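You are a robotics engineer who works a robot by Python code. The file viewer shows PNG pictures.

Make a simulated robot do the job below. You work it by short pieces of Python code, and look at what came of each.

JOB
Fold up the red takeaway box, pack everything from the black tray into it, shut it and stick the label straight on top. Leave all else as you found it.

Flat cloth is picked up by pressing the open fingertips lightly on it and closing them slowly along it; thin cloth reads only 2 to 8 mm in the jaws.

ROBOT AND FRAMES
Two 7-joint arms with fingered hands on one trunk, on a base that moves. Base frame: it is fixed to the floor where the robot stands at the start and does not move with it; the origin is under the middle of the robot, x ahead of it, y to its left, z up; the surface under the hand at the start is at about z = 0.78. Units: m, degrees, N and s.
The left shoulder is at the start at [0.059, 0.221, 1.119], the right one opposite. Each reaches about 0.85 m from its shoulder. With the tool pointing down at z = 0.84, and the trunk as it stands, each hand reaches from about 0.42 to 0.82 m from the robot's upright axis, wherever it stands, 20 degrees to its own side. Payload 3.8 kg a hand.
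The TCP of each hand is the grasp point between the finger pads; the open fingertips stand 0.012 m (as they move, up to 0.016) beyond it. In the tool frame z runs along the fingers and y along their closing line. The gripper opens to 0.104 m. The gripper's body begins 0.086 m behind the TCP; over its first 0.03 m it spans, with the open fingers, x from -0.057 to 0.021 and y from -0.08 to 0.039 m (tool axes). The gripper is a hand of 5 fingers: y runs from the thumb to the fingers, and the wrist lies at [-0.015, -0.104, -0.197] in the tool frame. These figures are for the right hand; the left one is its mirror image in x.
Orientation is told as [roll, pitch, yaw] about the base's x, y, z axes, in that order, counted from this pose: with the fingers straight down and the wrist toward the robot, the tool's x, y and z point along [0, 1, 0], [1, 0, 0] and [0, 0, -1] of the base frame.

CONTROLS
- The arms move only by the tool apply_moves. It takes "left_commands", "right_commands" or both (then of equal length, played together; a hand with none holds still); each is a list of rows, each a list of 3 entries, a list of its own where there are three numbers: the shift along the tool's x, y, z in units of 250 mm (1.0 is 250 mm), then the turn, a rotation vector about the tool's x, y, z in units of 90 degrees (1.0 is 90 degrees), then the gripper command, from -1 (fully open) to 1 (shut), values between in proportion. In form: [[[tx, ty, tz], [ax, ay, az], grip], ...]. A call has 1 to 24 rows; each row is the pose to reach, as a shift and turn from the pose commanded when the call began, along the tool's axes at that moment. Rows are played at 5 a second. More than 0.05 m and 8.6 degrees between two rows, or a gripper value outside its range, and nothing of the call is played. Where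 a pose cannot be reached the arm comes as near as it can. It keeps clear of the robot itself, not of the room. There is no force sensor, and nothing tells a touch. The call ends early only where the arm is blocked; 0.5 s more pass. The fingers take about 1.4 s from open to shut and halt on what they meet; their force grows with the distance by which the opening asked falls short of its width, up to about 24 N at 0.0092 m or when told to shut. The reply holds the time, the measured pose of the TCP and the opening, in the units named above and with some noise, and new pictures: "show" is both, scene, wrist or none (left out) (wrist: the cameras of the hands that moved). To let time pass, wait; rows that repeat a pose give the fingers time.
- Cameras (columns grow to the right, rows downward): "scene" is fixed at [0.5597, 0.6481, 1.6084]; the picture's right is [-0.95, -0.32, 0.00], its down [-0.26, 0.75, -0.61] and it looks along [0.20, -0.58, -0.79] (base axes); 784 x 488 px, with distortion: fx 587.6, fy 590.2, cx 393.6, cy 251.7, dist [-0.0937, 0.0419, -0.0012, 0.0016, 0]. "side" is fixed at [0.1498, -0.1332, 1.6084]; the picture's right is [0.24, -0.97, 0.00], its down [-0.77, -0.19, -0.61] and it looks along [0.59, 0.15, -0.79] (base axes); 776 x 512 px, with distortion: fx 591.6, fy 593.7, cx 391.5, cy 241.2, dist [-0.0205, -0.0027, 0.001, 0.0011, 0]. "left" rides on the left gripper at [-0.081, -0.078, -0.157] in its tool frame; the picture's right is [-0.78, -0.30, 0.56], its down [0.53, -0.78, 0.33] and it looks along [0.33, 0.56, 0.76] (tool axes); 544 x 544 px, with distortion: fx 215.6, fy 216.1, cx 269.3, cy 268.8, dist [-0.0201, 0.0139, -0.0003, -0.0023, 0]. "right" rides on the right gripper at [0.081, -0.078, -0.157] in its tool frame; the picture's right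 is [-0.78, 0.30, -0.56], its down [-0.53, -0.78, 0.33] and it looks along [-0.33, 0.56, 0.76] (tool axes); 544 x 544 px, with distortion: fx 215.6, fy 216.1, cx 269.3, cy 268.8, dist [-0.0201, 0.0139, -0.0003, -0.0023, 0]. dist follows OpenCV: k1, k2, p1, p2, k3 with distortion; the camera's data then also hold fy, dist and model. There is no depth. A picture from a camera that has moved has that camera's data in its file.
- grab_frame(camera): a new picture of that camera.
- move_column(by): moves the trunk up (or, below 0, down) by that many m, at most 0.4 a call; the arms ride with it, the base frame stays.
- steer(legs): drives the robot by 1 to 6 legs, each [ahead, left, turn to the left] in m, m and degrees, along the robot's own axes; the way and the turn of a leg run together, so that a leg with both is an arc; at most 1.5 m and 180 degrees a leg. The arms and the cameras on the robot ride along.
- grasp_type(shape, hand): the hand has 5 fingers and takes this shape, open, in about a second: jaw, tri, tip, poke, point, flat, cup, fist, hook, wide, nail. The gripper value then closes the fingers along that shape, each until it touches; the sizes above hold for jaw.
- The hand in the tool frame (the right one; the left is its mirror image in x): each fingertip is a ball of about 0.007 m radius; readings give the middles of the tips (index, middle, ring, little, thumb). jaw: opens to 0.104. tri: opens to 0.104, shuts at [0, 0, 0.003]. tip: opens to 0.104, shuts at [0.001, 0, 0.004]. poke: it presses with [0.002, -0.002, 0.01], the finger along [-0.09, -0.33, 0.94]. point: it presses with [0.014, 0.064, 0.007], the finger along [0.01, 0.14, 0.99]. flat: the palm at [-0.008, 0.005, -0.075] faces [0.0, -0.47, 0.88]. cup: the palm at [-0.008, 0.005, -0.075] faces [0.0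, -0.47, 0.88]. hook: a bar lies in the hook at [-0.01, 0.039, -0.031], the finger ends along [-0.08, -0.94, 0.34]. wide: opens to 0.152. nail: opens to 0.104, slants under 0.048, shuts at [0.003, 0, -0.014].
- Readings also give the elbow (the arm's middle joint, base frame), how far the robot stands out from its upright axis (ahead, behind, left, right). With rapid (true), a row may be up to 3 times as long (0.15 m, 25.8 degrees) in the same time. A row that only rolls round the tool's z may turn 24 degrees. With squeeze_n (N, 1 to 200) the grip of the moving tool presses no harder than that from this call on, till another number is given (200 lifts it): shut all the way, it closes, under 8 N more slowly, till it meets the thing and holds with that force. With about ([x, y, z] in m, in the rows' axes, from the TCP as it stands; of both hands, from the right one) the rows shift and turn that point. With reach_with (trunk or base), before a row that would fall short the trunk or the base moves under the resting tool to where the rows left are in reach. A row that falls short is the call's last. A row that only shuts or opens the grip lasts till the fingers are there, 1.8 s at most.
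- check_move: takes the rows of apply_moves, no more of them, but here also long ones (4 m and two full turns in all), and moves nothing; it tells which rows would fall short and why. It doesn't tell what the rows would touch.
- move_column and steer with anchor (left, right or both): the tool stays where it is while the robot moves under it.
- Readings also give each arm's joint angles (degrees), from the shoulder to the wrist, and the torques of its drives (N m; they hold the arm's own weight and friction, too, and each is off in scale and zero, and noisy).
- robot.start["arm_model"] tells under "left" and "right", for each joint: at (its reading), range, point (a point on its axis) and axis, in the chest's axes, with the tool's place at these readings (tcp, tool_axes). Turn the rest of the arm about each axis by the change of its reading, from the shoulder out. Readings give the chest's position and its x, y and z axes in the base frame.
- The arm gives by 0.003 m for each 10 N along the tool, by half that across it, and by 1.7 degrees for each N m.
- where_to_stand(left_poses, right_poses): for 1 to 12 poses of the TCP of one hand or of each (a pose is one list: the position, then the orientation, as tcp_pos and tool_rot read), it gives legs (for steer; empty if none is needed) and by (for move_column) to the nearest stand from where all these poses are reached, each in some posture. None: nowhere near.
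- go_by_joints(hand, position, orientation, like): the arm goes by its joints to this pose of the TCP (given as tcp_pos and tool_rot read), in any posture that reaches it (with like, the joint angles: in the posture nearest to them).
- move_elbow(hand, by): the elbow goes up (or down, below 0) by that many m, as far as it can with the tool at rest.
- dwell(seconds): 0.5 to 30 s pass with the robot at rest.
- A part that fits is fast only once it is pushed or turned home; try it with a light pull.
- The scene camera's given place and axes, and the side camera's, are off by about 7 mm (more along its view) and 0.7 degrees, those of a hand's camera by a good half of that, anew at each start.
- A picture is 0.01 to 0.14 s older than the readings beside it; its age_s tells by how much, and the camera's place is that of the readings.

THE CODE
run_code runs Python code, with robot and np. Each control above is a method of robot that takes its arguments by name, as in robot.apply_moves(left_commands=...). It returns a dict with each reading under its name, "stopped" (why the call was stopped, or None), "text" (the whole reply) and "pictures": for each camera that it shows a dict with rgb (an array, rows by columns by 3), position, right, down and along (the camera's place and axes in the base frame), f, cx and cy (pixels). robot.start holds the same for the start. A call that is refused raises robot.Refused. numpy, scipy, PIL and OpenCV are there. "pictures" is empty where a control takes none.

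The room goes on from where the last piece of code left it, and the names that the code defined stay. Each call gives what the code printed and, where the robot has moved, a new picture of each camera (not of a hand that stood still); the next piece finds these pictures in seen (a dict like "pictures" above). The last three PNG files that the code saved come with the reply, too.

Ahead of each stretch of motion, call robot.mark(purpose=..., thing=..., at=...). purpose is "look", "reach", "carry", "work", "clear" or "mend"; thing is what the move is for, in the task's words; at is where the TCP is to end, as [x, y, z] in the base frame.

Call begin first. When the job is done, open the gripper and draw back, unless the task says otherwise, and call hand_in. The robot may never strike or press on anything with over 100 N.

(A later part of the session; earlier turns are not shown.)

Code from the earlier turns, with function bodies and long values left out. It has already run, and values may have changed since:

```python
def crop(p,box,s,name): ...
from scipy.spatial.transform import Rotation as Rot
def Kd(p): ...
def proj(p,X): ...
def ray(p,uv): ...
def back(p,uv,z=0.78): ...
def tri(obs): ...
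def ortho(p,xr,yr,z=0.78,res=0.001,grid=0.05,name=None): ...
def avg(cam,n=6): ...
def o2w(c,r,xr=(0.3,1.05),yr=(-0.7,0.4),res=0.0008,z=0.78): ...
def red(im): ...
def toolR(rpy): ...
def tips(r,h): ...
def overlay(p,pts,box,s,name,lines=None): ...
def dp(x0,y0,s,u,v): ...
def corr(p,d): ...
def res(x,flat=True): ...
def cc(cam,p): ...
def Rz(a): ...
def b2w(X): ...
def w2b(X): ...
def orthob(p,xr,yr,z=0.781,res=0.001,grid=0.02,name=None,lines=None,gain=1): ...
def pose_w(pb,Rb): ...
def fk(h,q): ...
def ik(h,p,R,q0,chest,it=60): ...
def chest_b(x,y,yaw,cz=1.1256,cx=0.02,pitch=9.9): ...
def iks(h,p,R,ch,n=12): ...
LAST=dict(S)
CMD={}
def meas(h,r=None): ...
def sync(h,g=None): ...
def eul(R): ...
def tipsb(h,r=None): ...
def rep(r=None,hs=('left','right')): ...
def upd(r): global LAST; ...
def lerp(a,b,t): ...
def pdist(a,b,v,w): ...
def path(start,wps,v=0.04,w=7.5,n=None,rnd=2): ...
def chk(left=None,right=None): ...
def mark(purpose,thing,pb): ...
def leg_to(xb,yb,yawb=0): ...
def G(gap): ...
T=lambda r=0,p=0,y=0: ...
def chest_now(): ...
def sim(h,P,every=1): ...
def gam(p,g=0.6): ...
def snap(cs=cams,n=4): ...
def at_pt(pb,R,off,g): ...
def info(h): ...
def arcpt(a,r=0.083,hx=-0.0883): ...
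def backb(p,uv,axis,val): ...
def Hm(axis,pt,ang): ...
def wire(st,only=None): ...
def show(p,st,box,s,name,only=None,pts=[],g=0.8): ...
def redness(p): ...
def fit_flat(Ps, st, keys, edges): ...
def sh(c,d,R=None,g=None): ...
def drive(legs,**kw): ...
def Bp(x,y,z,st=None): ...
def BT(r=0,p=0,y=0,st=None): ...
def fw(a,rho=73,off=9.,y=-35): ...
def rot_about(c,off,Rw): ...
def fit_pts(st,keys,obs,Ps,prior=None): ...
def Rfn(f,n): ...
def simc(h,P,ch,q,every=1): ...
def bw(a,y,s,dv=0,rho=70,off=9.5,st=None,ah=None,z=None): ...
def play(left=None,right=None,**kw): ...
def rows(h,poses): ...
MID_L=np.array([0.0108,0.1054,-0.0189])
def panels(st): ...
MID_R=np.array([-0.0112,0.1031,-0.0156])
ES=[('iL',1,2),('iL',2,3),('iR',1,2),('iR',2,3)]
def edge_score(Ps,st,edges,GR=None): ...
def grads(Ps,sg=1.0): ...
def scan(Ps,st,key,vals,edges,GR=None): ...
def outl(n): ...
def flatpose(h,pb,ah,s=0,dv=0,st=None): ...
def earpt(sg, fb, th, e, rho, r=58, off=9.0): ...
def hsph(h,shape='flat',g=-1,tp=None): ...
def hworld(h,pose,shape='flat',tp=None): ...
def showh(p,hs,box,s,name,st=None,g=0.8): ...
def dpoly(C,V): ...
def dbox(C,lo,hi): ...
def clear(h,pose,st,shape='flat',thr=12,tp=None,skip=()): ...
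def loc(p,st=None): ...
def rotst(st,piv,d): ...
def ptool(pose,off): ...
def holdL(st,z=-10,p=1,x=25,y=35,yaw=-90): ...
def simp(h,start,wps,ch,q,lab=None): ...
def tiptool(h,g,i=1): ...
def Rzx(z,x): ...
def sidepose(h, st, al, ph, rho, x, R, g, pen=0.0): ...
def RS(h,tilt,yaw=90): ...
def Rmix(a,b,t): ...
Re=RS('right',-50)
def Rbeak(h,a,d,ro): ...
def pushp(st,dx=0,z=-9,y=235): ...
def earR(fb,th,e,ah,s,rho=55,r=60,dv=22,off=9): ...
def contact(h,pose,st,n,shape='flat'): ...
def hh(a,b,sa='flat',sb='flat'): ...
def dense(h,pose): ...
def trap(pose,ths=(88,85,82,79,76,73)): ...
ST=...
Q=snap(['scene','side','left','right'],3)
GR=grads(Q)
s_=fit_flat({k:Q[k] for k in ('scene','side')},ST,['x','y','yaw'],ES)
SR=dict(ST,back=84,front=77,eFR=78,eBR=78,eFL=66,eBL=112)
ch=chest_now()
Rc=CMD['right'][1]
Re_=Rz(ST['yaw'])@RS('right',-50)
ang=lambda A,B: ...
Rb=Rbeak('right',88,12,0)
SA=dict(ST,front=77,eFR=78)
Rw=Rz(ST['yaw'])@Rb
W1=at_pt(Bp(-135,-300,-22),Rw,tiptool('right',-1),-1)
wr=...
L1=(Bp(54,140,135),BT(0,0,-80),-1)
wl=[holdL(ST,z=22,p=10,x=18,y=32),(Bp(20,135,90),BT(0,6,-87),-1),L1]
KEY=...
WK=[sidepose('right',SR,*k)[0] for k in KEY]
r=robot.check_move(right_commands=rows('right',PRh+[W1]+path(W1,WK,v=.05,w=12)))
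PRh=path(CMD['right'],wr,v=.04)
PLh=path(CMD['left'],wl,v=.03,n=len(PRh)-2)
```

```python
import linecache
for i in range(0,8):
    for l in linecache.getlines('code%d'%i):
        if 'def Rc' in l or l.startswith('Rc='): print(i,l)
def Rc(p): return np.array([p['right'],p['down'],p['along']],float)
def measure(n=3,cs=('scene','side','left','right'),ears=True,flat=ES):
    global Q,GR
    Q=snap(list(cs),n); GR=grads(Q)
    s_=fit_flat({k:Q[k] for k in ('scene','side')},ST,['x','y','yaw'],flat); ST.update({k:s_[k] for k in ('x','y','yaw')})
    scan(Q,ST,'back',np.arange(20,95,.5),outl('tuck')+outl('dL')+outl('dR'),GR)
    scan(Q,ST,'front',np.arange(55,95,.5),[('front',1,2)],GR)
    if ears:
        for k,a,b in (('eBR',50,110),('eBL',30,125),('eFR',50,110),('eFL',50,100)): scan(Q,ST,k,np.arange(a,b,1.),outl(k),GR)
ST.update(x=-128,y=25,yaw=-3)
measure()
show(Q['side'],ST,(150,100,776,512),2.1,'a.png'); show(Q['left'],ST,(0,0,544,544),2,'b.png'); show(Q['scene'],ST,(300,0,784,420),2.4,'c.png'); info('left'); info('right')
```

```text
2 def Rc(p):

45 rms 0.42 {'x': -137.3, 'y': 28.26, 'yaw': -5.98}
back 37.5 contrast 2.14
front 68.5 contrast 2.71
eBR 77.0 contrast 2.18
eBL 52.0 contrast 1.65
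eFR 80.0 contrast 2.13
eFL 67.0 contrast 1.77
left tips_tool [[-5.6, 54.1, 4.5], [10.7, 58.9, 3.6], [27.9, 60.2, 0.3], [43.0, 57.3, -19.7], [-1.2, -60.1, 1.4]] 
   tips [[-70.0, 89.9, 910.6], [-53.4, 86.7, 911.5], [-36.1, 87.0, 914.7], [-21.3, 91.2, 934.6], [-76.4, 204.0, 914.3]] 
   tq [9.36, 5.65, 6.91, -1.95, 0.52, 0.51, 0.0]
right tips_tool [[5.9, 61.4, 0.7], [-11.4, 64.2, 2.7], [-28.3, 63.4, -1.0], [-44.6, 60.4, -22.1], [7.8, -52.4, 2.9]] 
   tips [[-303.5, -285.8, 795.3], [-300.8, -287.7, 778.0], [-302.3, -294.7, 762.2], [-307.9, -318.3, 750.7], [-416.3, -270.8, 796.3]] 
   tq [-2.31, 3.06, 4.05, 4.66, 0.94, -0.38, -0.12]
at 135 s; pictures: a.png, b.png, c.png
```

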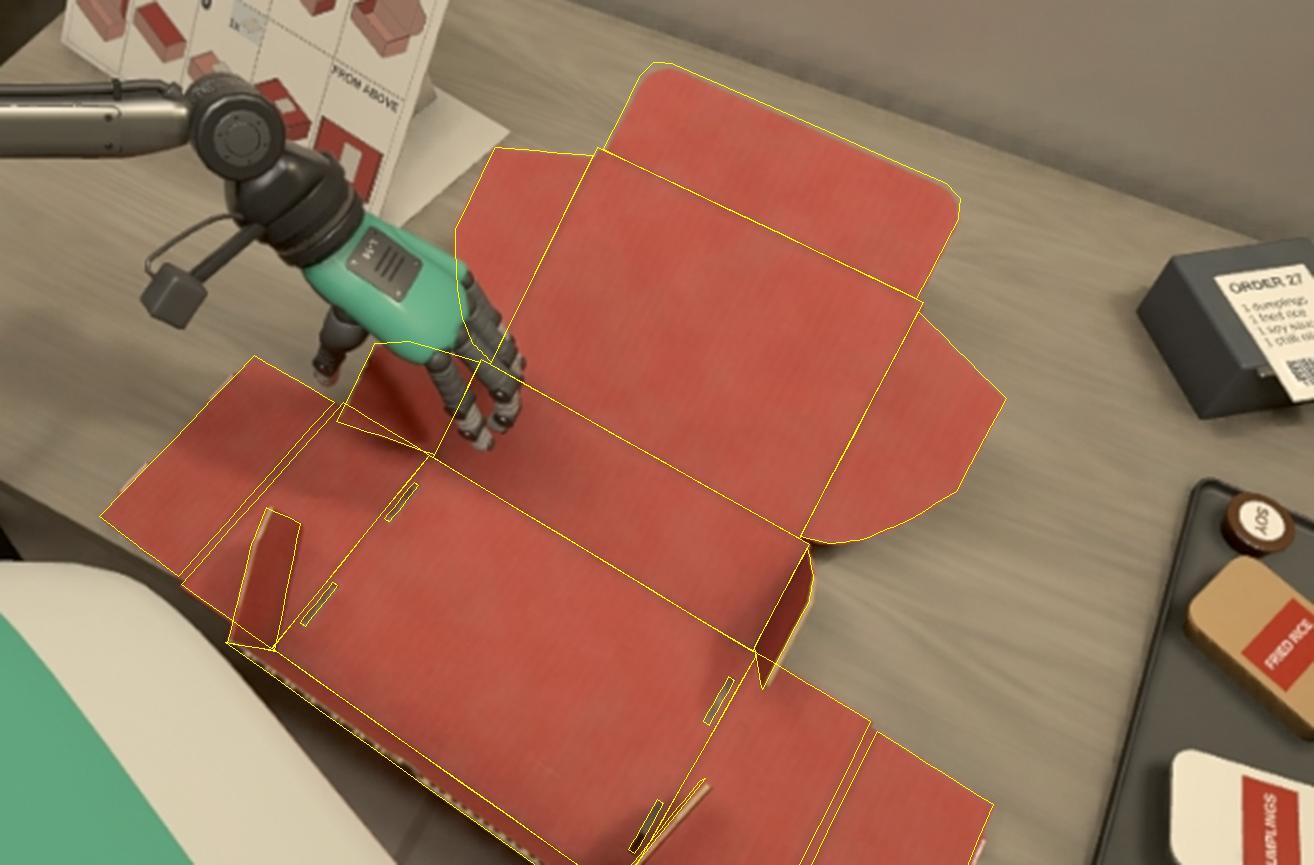

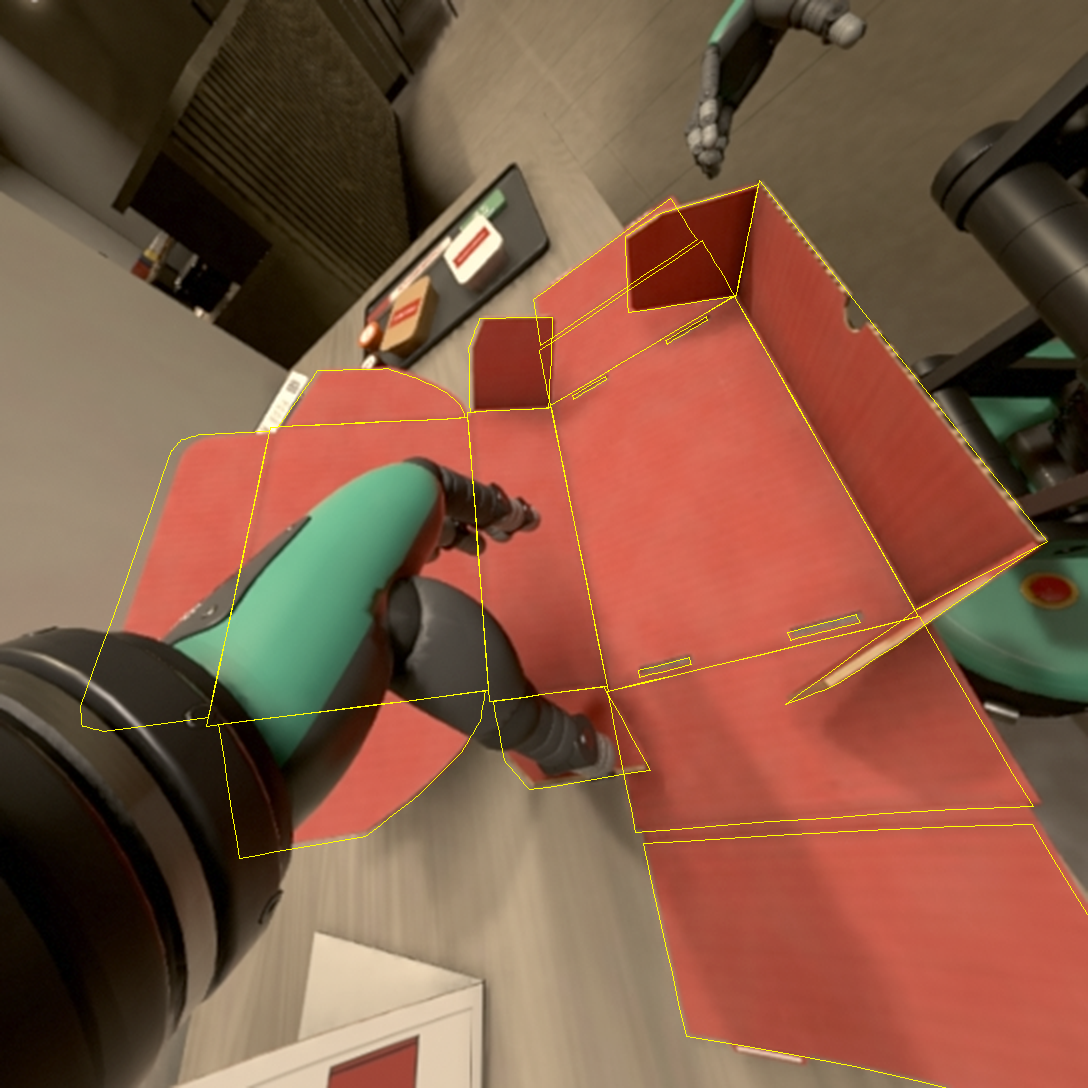

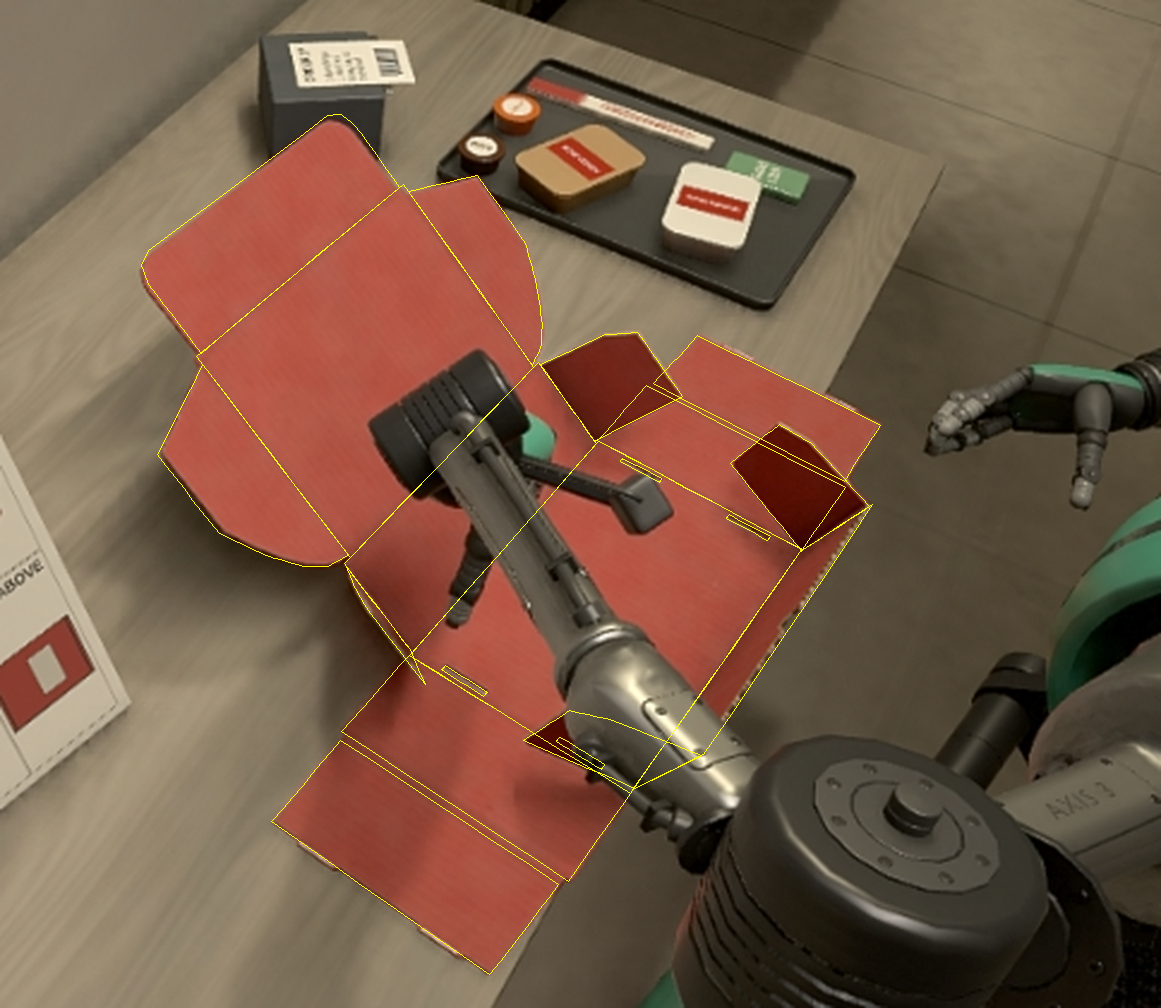

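```python
def pinchL(th,e,g,rho=14,r=73,p=0,dz=0,dy=0):
    P=earpt(1,1,th,e,rho,r,0)+[0,dy,dz]; R=BT(0,p,-90+(e-90))
    return at_pt(Bp(*P),R,[0,0,.0035],g)
th0=ST['back']
A0=pinchL(th0,90,-1,dy=17)
PA=path(CMD['left'],[sh(A0,[0,0,.05]),A0],v=.03)
PC=[pinchL(th0,90,g,dy=dy) for g,dy in [(-.65,15),(-.3,12),(.05,9),(.4,5),(.7,2),(1,0),(1,0)]]
PR=[pinchL(th,e,1) for th,e in [(42,90),(49,90),(57,90),(65,92),(73,96),(80,102),(85,107),(88,112)]]
for p in PA: print('A',np.round(loc(p[0])),clear('left',p,ST,'jaw'))
for p,(th,e) in zip(PR,[(42,90),(49,90),(57,90),(65,92),(73,96),(80,102),(85,107),(88,112)]): print('R',np.round(loc(p[0])),clear('left',p,dict(ST,back=th,eBL=e),'jaw'))
F_=pinchL(90,112,.85,rho=7,p=-8); print(clear('left',F_,dict(ST,back=90,eBL=112),'jaw'),contact('left',F_,dict(ST,back=80,eBL=112),'eBL','jaw'))
chk(left=PA+PC+PR+[F_]);
```

```text
A [ 57. 141. 124.] {}
A [ 58. 151.  99.] {}
A [ 58. 152.  70.] {}
R [ 53. 135.  67.] {'eBL': 'index -1'}
R [ 45. 135.  62.] {'eBL': 'index -1'}
R [ 37. 135.  55.] {'eBL': 'index -1'}
R [ 31. 132.  47.] {'eBL': 'middle -1'}
R [ 26. 127.  38.] {'eBL': 'middle -1'}
R [ 23. 119.  30.] {'eBL': 'middle -1'}
R [ 23. 113.  24.] {'base': 'index 11', 'eBL': 'middle -1'}
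R [ 24. 107.  20.] {'base': 'index 8', 'back': 'little 10', 'lid': 'palm 8', 'eBL': 'middle -1', 'table': 'index 10'}
{'base': 'thumb -3', 'back': 'little 10', 'lid': 'palm 9', 'eBL': 'little 1', 'dL': 'palm 11', 'oL': 'thumb 12', 'table': 'thumb -0'} ('little', -6, [64, 118, 83], [-0.54, 0.83, -0.12])
every row is in reach
left fingertips at the last pose, as now bent (base frame): [[0.532, -0.025, 0.796], [0.549, -0.028, 0.796], [0.566, -0.028, 0.801], [0.581, -0.022, 0.819], [0.534, 0.09, 0.782]]
at 137 s; pictures: scene, side
```

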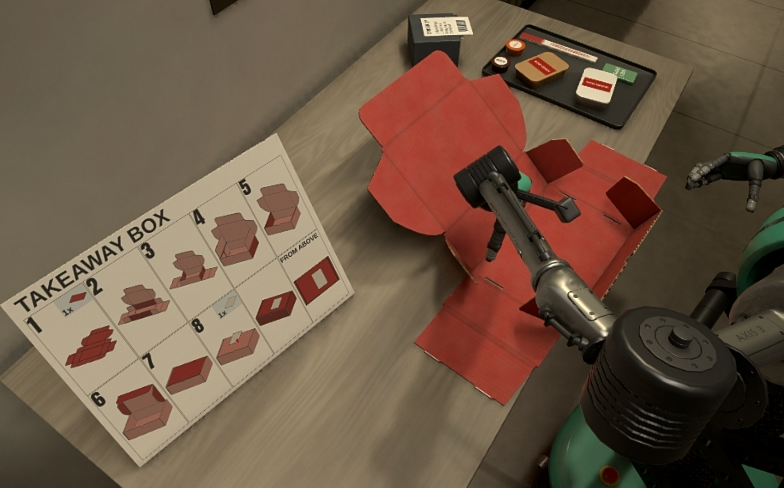

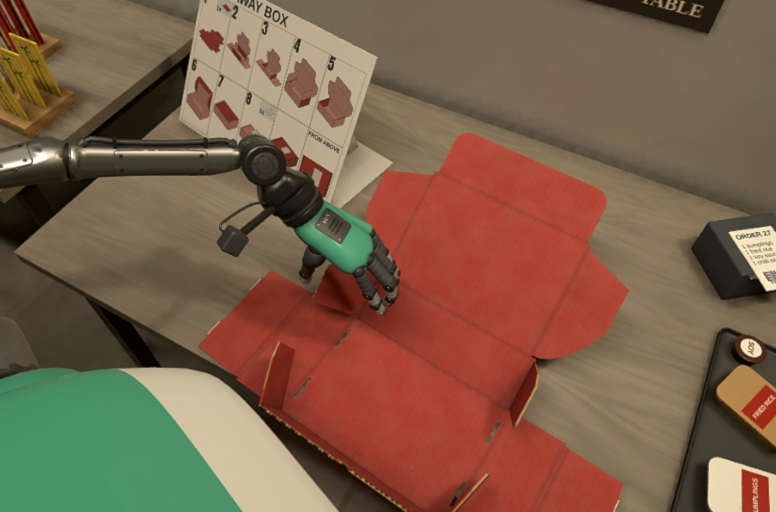

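```python
mark('reach','left back ear',PC[-1][0]); play(left=PA+PC,squeeze_n=16)
measure(); info('left')
show(Q['side'],ST,(150,100,776,512),2.1,'a.png'); show(Q['left'],ST,(100,150,450,500),3,'b.png')
print('TCP local',loc(meas('left')[0]), 'wanted',earpt(1,1,ST['back'],90,14,73,0))
```

```text
left p [-66.8 153.7 851.5] rpy [  0.   -0.2 -96. ] err [-0.9 -2.4  0.1] [-0.2  0.  -0. ] gap 0.0442 jaw q [-45, 114, 35, 106, 138, -49, -76]
right p [-364.7 -281.   789.5] rpy [78.  -0.2 -6.3] err [0. 0. 0.] [0. 0. 0.] gap 0.0951 jaw q [-43, 23, 29, 113, 125, -71, -24]
45 rms 0.38 {'x': -136.33, 'y': 24.95, 'yaw': -6.43}
back 37.0 contrast 2.06
front 71.5 contrast 1.85
eBR 77.0 contrast 1.75
eBL 111.0 contrast 1.14
eFR 77.0 contrast 1.93
eFL 71.0 contrast 1.44
left tips_tool [[-5.8, 13.0, 3.6], [10.9, 15.5, 3.5], [26.7, 15.1, 1.3], [42.6, 20.2, -12.5], [0.6, -46.3, 3.6]] 
   tips [[-73.9, 141.3, 847.9], [-57.6, 137.1, 848.1], [-41.8, 135.9, 850.3], [-26.5, 129.2, 864.1], [-61.4, 199.6, 847.7]] 
   tq [10.62, 3.84, 6.8, -1.28, 0.57, 0.2, 0.0]
TCP local [ 54.66778332 135.69206819  70.        ] wanted [ 58.24840045 134.5         66.72580256]
at 145 s; pictures: scene, left, side, a.png, b.png
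```

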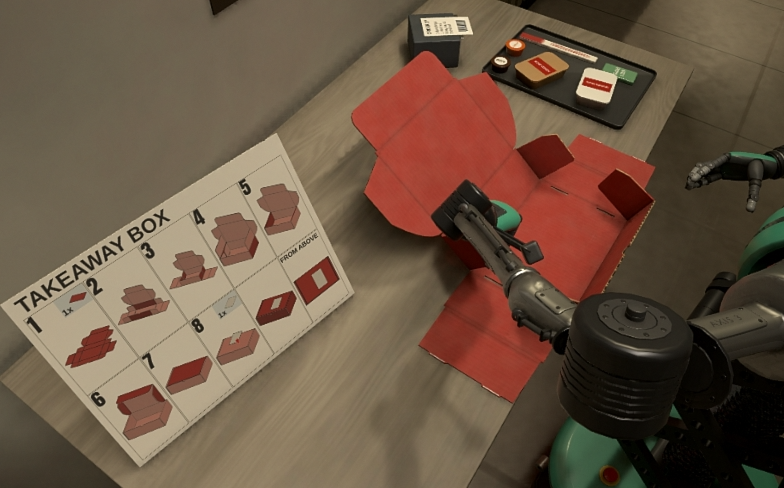

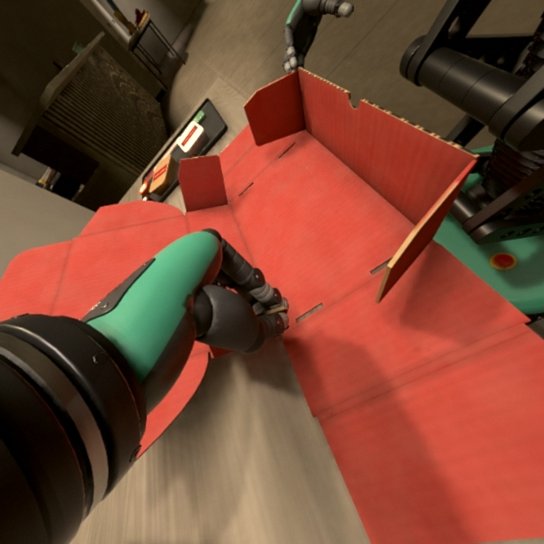

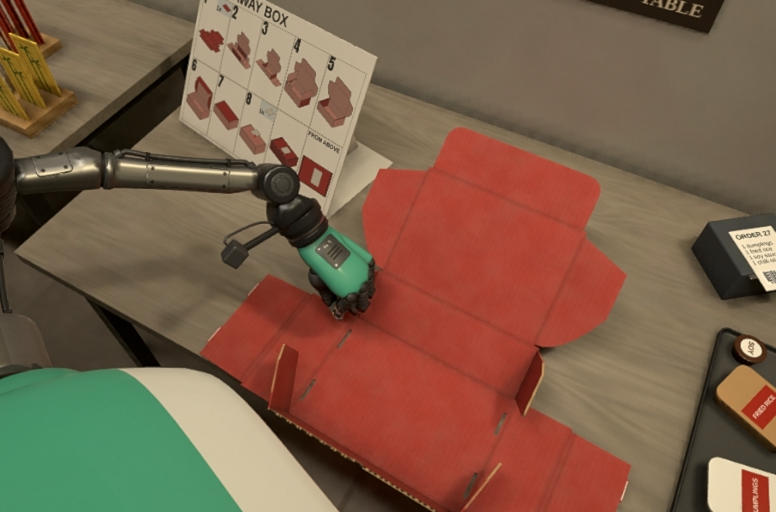

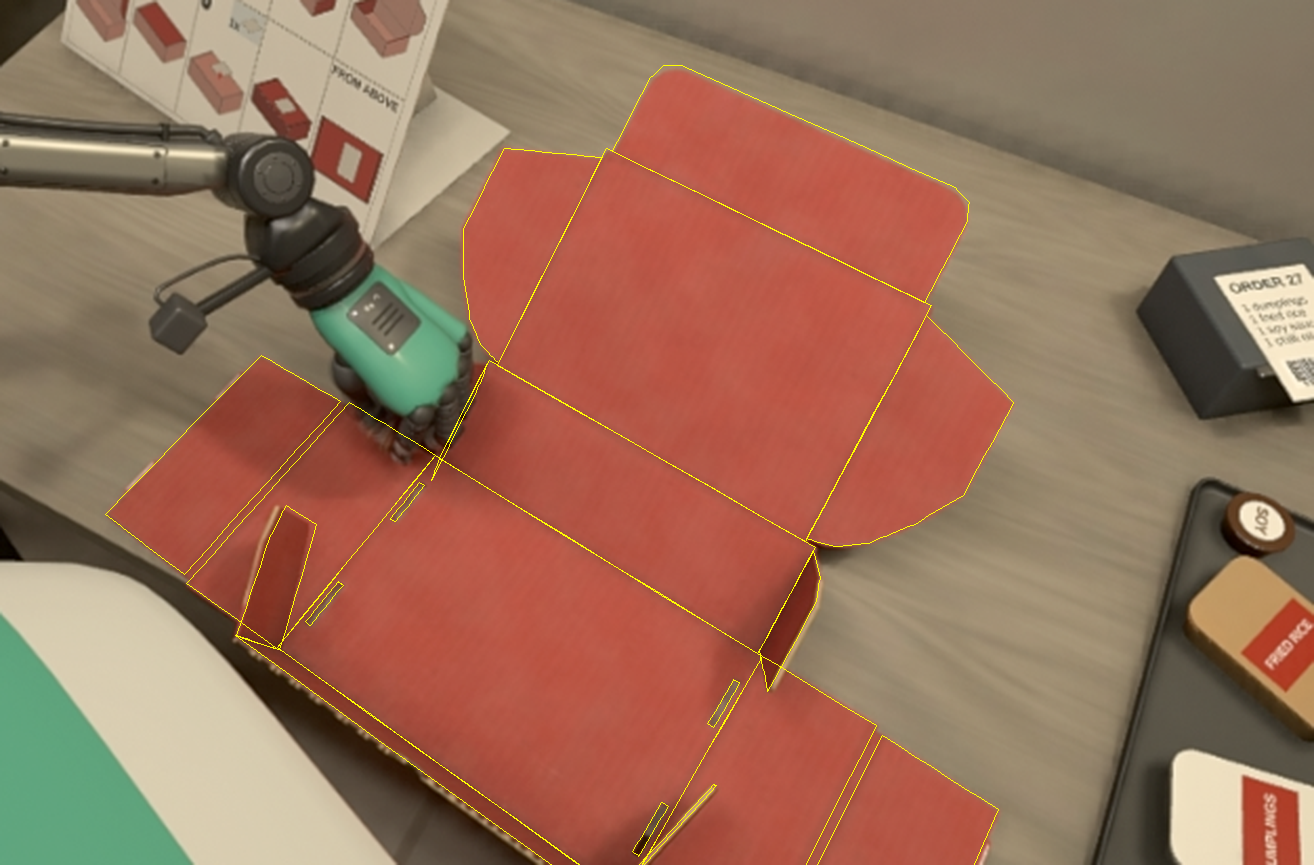

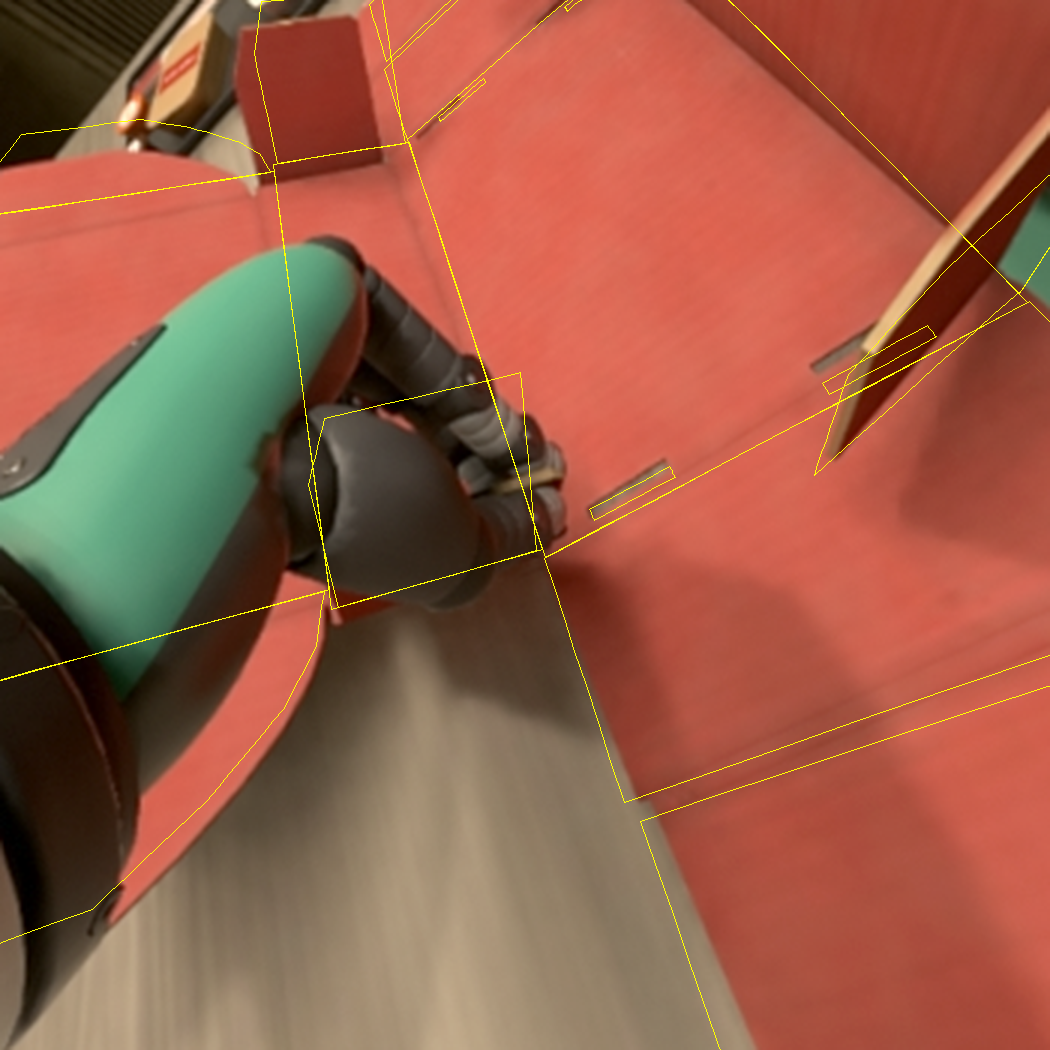

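```python
r=robot.grab_frame(camera='left'); print([k for k in r.keys()][:30])
if 'left_tcp_pos' in r: upd(r)
ST.update(yaw=-3.5,x=-130,y=25); measure(); info('left'); rep()
show(Q['side'],ST,(150,100,776,512),2.1,'a.png'); show(Q['left'],ST,(100,150,450,500),3,'b.png')
print('TCP local',loc(meas('left')[0]), 'wanted',earpt(1,1,ST['back'],90,14,73,0))
```

```text
['stopped', 'text', 'taken', 'pictures']
47 rms 0.45 {'x': -127.52, 'y': 21.55, 'yaw': -2.53}
back 37.0 contrast 2.35
front 69.5 contrast 2.58
eBR 77.0 contrast 1.77
eBL 112.0 contrast 1.21
eFR 78.0 contrast 2.45
eFL 68.0 contrast 2.12
left tips_tool [[-5.8, 13.0, 3.6], [10.9, 15.5, 3.5], [26.7, 15.1, 1.3], [42.6, 20.2, -12.5], [0.6, -46.3, 3.6]] 
   tips [[-73.9, 141.3, 847.9], [-57.6, 137.1, 848.1], [-41.8, 135.9, 850.3], [-26.5, 129.2, 864.1], [-61.4, 199.6, 847.7]] 
   tq [10.62, 3.84, 6.8, -1.28, 0.57, 0.2, 0.0]
left p [-66.8 153.7 851.5] rpy [  0.   -0.2 -96. ] err [-0.9 -2.4  0.1] [-0.2  0.  -0. ] gap 0.0442 jaw q [-45, 114, 35, 106, 138, -49, -76]
right p [-364.7 -281.   789.5] rpy [78.  -0.2 -6.3] err [0. 0. 0.] [0. 0. 0.] gap 0.0951 jaw q [-43, 23, 29, 113, 125, -71, -24]
TCP local [ 54.81884062 134.6684079   70.        ] wanted [ 58.24840045 134.5         66.72580256]
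at 151 s; pictures: a.png, b.png
```

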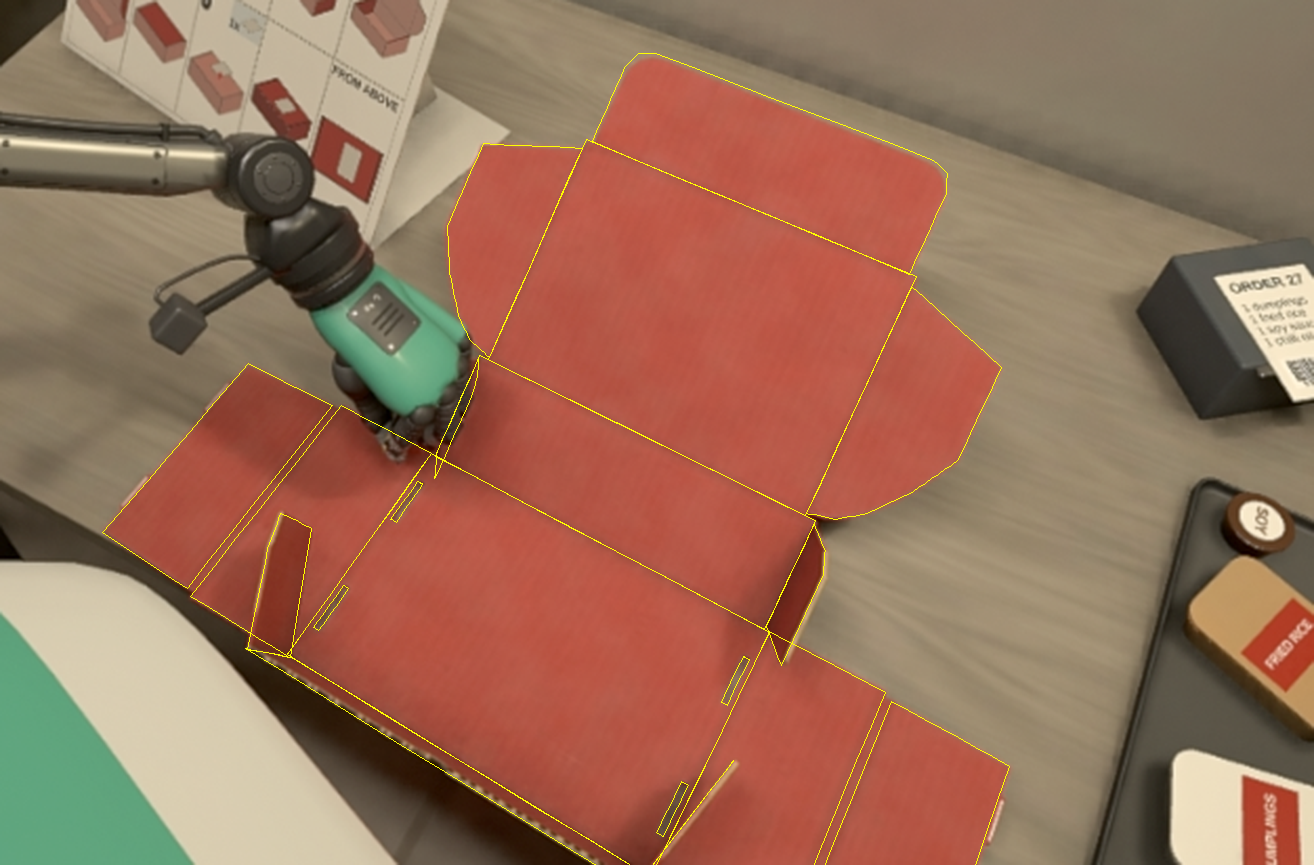

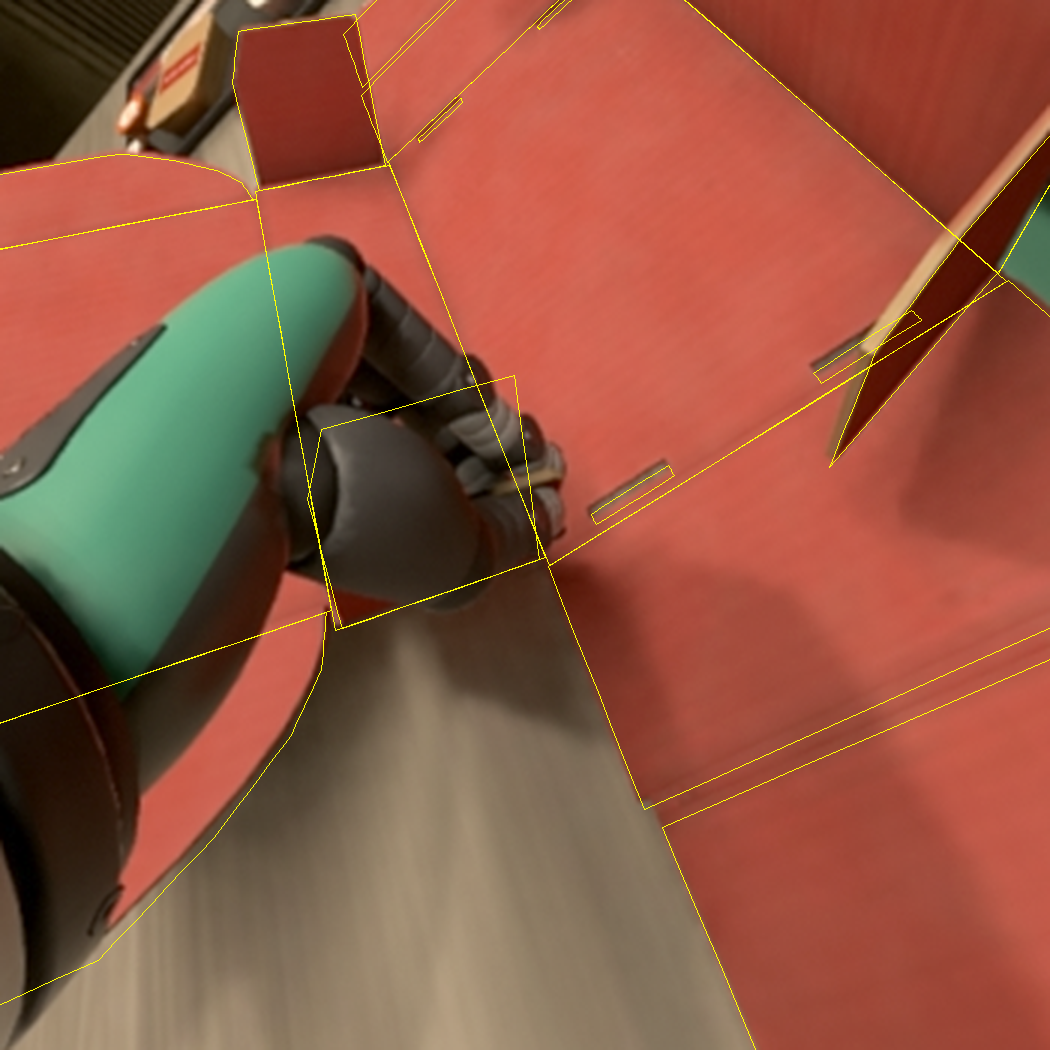

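```python
ST['eBL']=87
c=meas('left'); dc=CMD['left'][0]-c[0]
def pinchL(th,e,g,rho=11.1,r=74.9,p=0,dz=0,dy=0,yo=0):
    P=earpt(1,1,th,e,rho,r,0)+[0,dy,dz]; R=BT(0,p,-90+(e-90)+yo)
    return sh(at_pt(Bp(*P),R,[0,0,.0035],g),dc)
KR=[(40,90,-3.5),(45,90,-3),(51,90,-2.5),(57,91,-2),(63,93,-2),(69,95,-1.5),(74,98,-1),(78,101,-1),(82,104,-.5),(85,107,0),(86.5,110,0),(87,112,0)]
PR=[pinchL(th,e,1,yo=yo) for th,e,yo in KR]
mark('work','back wall (raise it by the left ear)',PR[-1][0]); play(left=PR)
ST['eBL']=112; measure(); info('left'); ST['eBL']=112
show(Q['side'],ST,(150,100,776,512),2.1,'a.png'); show(Q['left'],ST,(100,150,450,500),3,'b.png')
print('TCP local',loc(meas('left')[0]))
```

```text
left p [-99.9 127.  802.4] rpy [  0.6  -0.4 -71. ] err [-0.2 -2.2  2.7] [-0.2 -0.7 -0.5] gap 0.0 jaw q [-36, 118, 15, 122, 117, -16, -36]
right p [-364.8 -281.3  789.4] rpy [78.1 -0.2 -6.3] err [-0.1 -0.3 -0.1] [ 0.1 -0.   0. ] gap 0.0951 jaw q [-43, 23, 29, 113, 125, -71, -24]
39 rms 0.44 {'x': -114.41, 'y': 16.24, 'yaw': 3.27}
back 85.5 contrast 3.06
front 69.0 contrast 2.06
eBR 78.0 contrast 1.89
eBL 104.0 contrast 1.31
eFR 79.0 contrast 2.08
eFL 67.0 contrast 1.93
left tips_tool [[-7.5, -0.9, 3.5], [11.0, 1.1, 3.5], [28.1, 0.6, -0.2], [42.7, 1.9, -12.0], [0.5, -11.7, 3.3]] 
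   tips [[-107.2, 125.4, 798.8], [-89.1, 129.6, 799.0], [-73.1, 135.6, 802.9], [-59.0, 139.2, 814.9], [-103.2, 138.3, 799.0]] 
   tq [7.94, 4.65, 3.83, -1.05, 0.15, 0.19, 0.16]
TCP local [ 20.82373666 109.78892353  20.9       ]
at 159 s; pictures: scene, left, side, a.png, b.png
```

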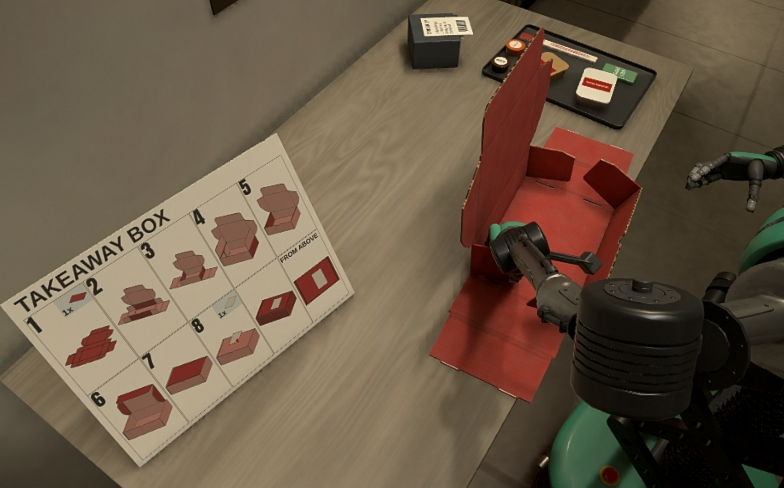

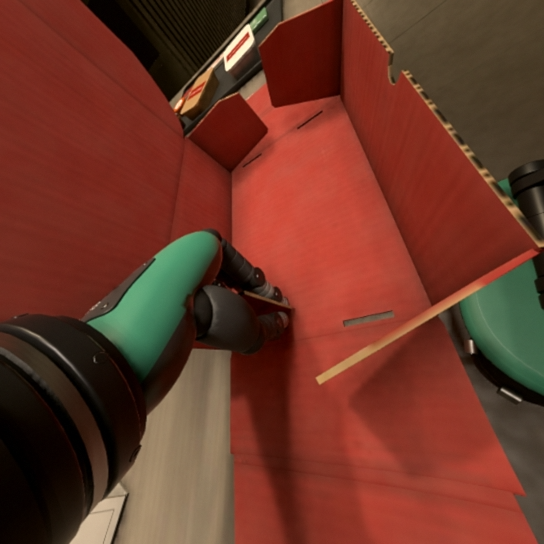

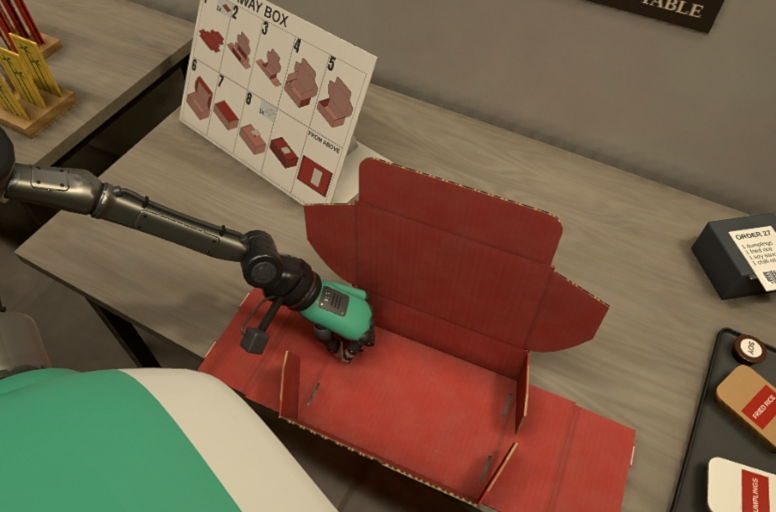

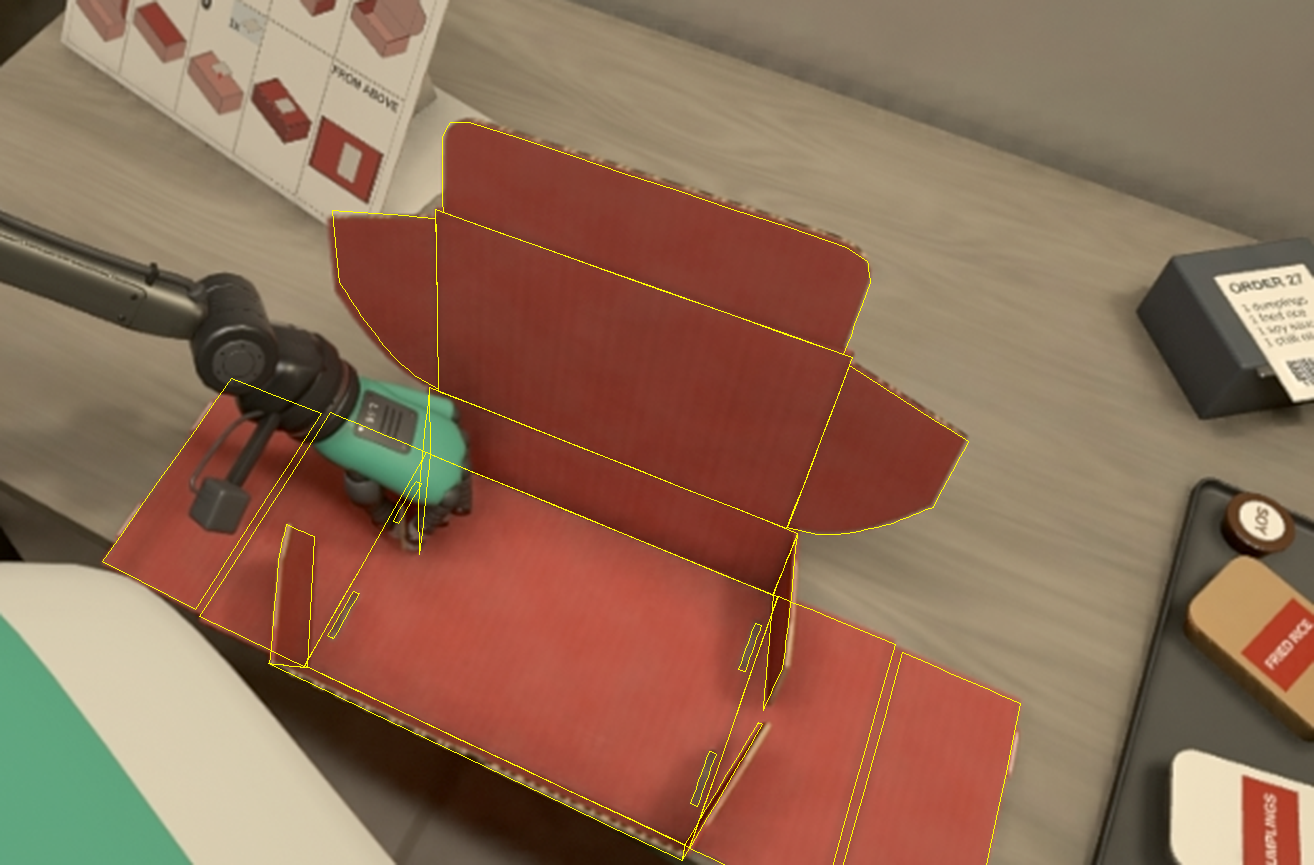

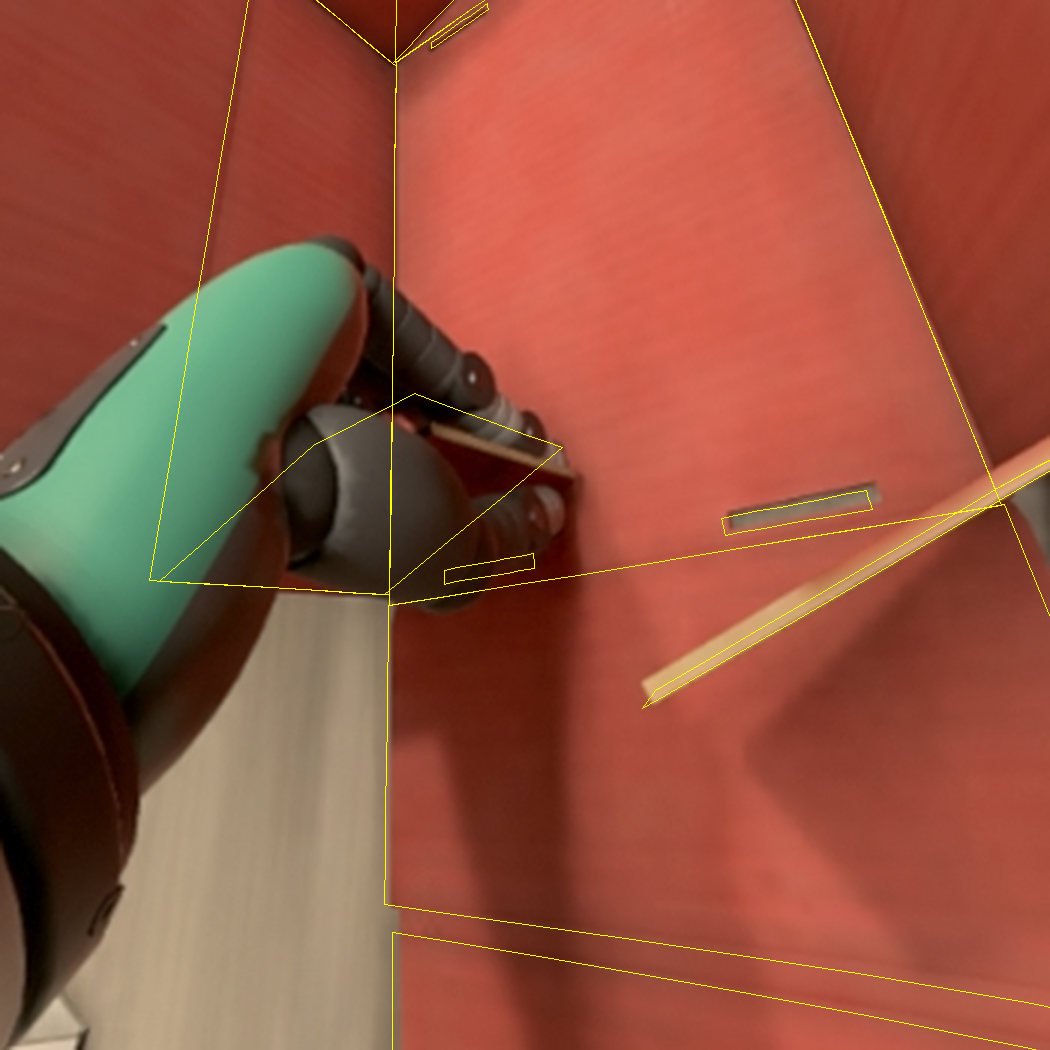

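```python
ST['eBL']=105
RNG=np.array([-.0283,.0634,-.001])
def hookp(st,dx=0,z=2.,y=-258): return at_pt(Bp(88+6+dx,y,z,st=st),Rz(st['yaw']*.5)@Rbeak('right',88,48,0),RNG,-1)
pv=loc(meas('left')[0])[:2]
def stp(t):
    s=rotst(ST,pv,-9.5*t); s['x']-=9*t; return s
print({k:round(stp(1)[k],1) for k in ('x','y','yaw')})
c0=CMD['right']; Hk=hookp(ST)
wr=[at_pt(Bp(-150,-290,35),Rmix(c0[1],Hk[1],.25),RNG,-1),at_pt(Bp(0,-270,45),Rmix(c0[1],Hk[1],.8),RNG,-1),hookp(ST,16,28),hookp(ST,12,2)]
PA=path(c0,wr,v=.045)
ts=[0,.15,.35,.55,.75,.9,1]
PP=[hookp(stp(t),dx=2 if t==0 else 0) for t in ts]
l0=CMD['left']; PLp=[(l0[0]+np.array([-.009*t,0,0]),Rz(-4*t)@l0[1],1) for t in ts]
tpR=np.array(LAST['right_fingertips'])*1000
for p in PA: print(np.round(loc(ptool(p,RNG))),clear('right',p,ST,'jaw',tp=tpR))
print(clear('right',PP[-1],stp(1),'jaw',tp=tpR)); chk(right=PA+PP);
```

```text
{'x': -141.5, 'y': 20.2, 'yaw': -6.2}
[-173. -294.   12.] {}
[-134. -288.   31.] {}
[ -91. -282.   39.] {}
[ -47. -277.   41.] {}
[  -3. -271.   41.] {}
[  41. -266.   39.] {}
[  84. -261.   31.] {}
[ 106. -258.    2.] {'oR': 'thumb 12', 'iR': 'little 3', 'table': 'ring -3'}
{'iR': 'ring -5', 'table': 'ring -3'}
every row is in reach
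right fingertips at the last pose, as now bent (base frame): [[0.474, -0.314, 0.803], [0.471, -0.326, 0.791], [0.465, -0.339, 0.783], [0.454, -0.361, 0.786], [0.361, -0.28, 0.801]]
at 161 s; pictures: scene, side
```

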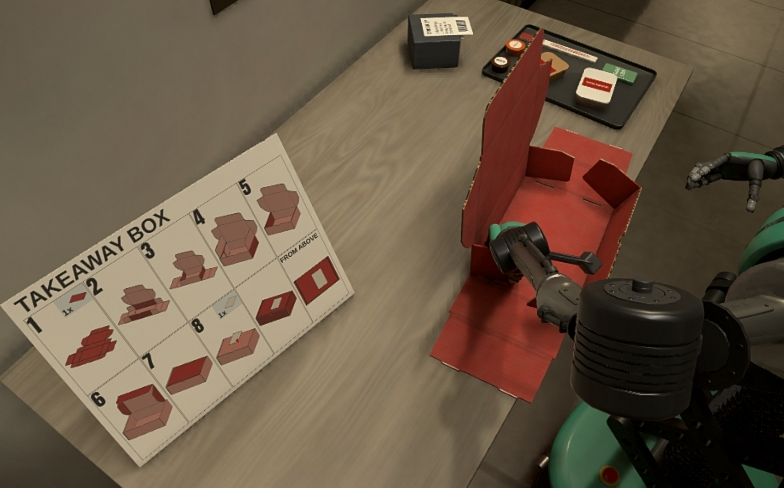

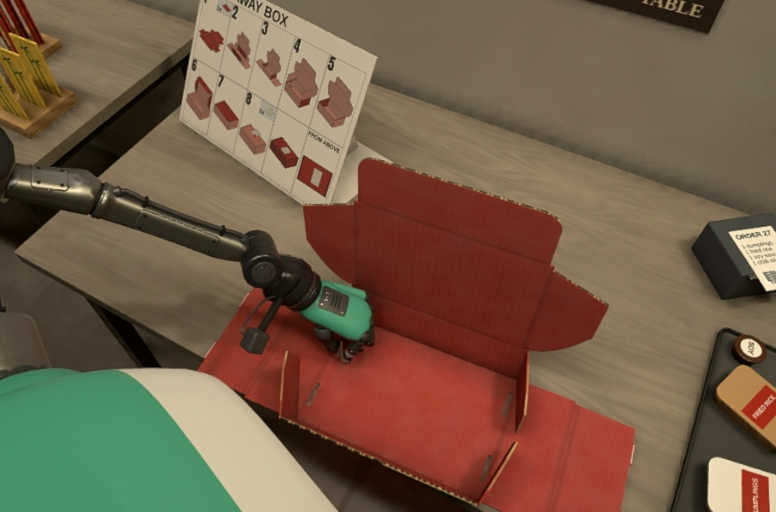

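```python
Q=snap(['scene','side'],2); s_=fit_flat(Q,ST,['x','y','yaw'],ES); ST.update({k:s_[k] for k in ('x','y','yaw')})
wr=[at_pt(Bp(-150,-290,35),Rmix(c0[1],Hk[1],.25),RNG,-1),at_pt(Bp(0,-270,45),Rmix(c0[1],Hk[1],.8),RNG,-1),hookp(ST,22,30),hookp(ST,16,2.5)]
PA=path(c0,wr,v=.042); pv=loc(meas('left')[0])[:2]; dy=-6.2-ST['yaw']
def stp(t):
    s=rotst(ST,pv,dy*t); s['x']-=9*t; return s
PP=[hookp(stp(t),dx=3 if t==0 else 0,z=2.5) for t in ts]
mark('mend','box blank (pull the right panel over the table edge)',PP[-1][0]); play(right=PA); play(left=PLp,right=PP)
ST.update(stp(1)); measure(ears=False); info('right')
show(Q['side'],ST,(150,100,776,512),2.1,'a.png'); show(Q['right'],ST,(0,0,544,544),2,'b.png')
print('TCP local',loc(meas('left')[0]))
```

```text
46 rms 0.46 {'x': -113.0, 'y': 17.04, 'yaw': 4.63}
left p [-99.5 128.7 800.8] rpy [  0.3  -0.4 -71. ] err [ 0.2 -0.6  1.1] [-0.3 -0.4 -0.5] gap 0.0 jaw q [-36, 118, 16, 122, 117, -16, -36]
right p [ -50.2 -209.6  804.5] rpy [42.3 -0.2  0.1] err [-4.2  0.2  2.3] [ 0.3 -0.2 -0.2] gap 0.0951 jaw q [29, 41, -27, 100, 73, -50, 22]
left p [-109.3  128.5  800.2] rpy [  0.2  -0.3 -74.7] err [-0.5 -0.7  0.5] [-0.2 -0.3 -0.2] gap 0.0 jaw q [-37, 115, 17, 122, 117, -20, -41]
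right p [-135.6 -218.3  803.8] rpy [41.9 -1.  -5. ] err [ 2.5 -0.4  1.6] [-0.2 -1.   0.1] gap 0.0951 jaw q [6, 55, -16, 121, 67, -40, 34]
28 rms 0.55 {'x': -143.19, 'y': 30.62, 'yaw': -4.78}
back 86.5 contrast 2.34
front 67.5 contrast 1.97
right tips_tool [[6.5, 59.0, 2.3], [-11.5, 60.1, 4.0], [-27.5, 58.4, 0.9], [-43.2, 55.2, -18.8], [0.2, -58.5, 1.0]] 
   tips [[-76.3, -217.1, 807.5], [-76.0, -229.4, 794.2], [-78.8, -243.2, 785.8], [-84.2, -267.7, 789.9], [-193.7, -212.4, 802.2]] 
   tq [3.65, 5.44, 4.14, 3.05, 0.13, -0.23, 0.03]
TCP local [ 25.65517099 100.40233944  18.7       ]
at 173 s; pictures: scene, right, left, side, a.png, b.png
```

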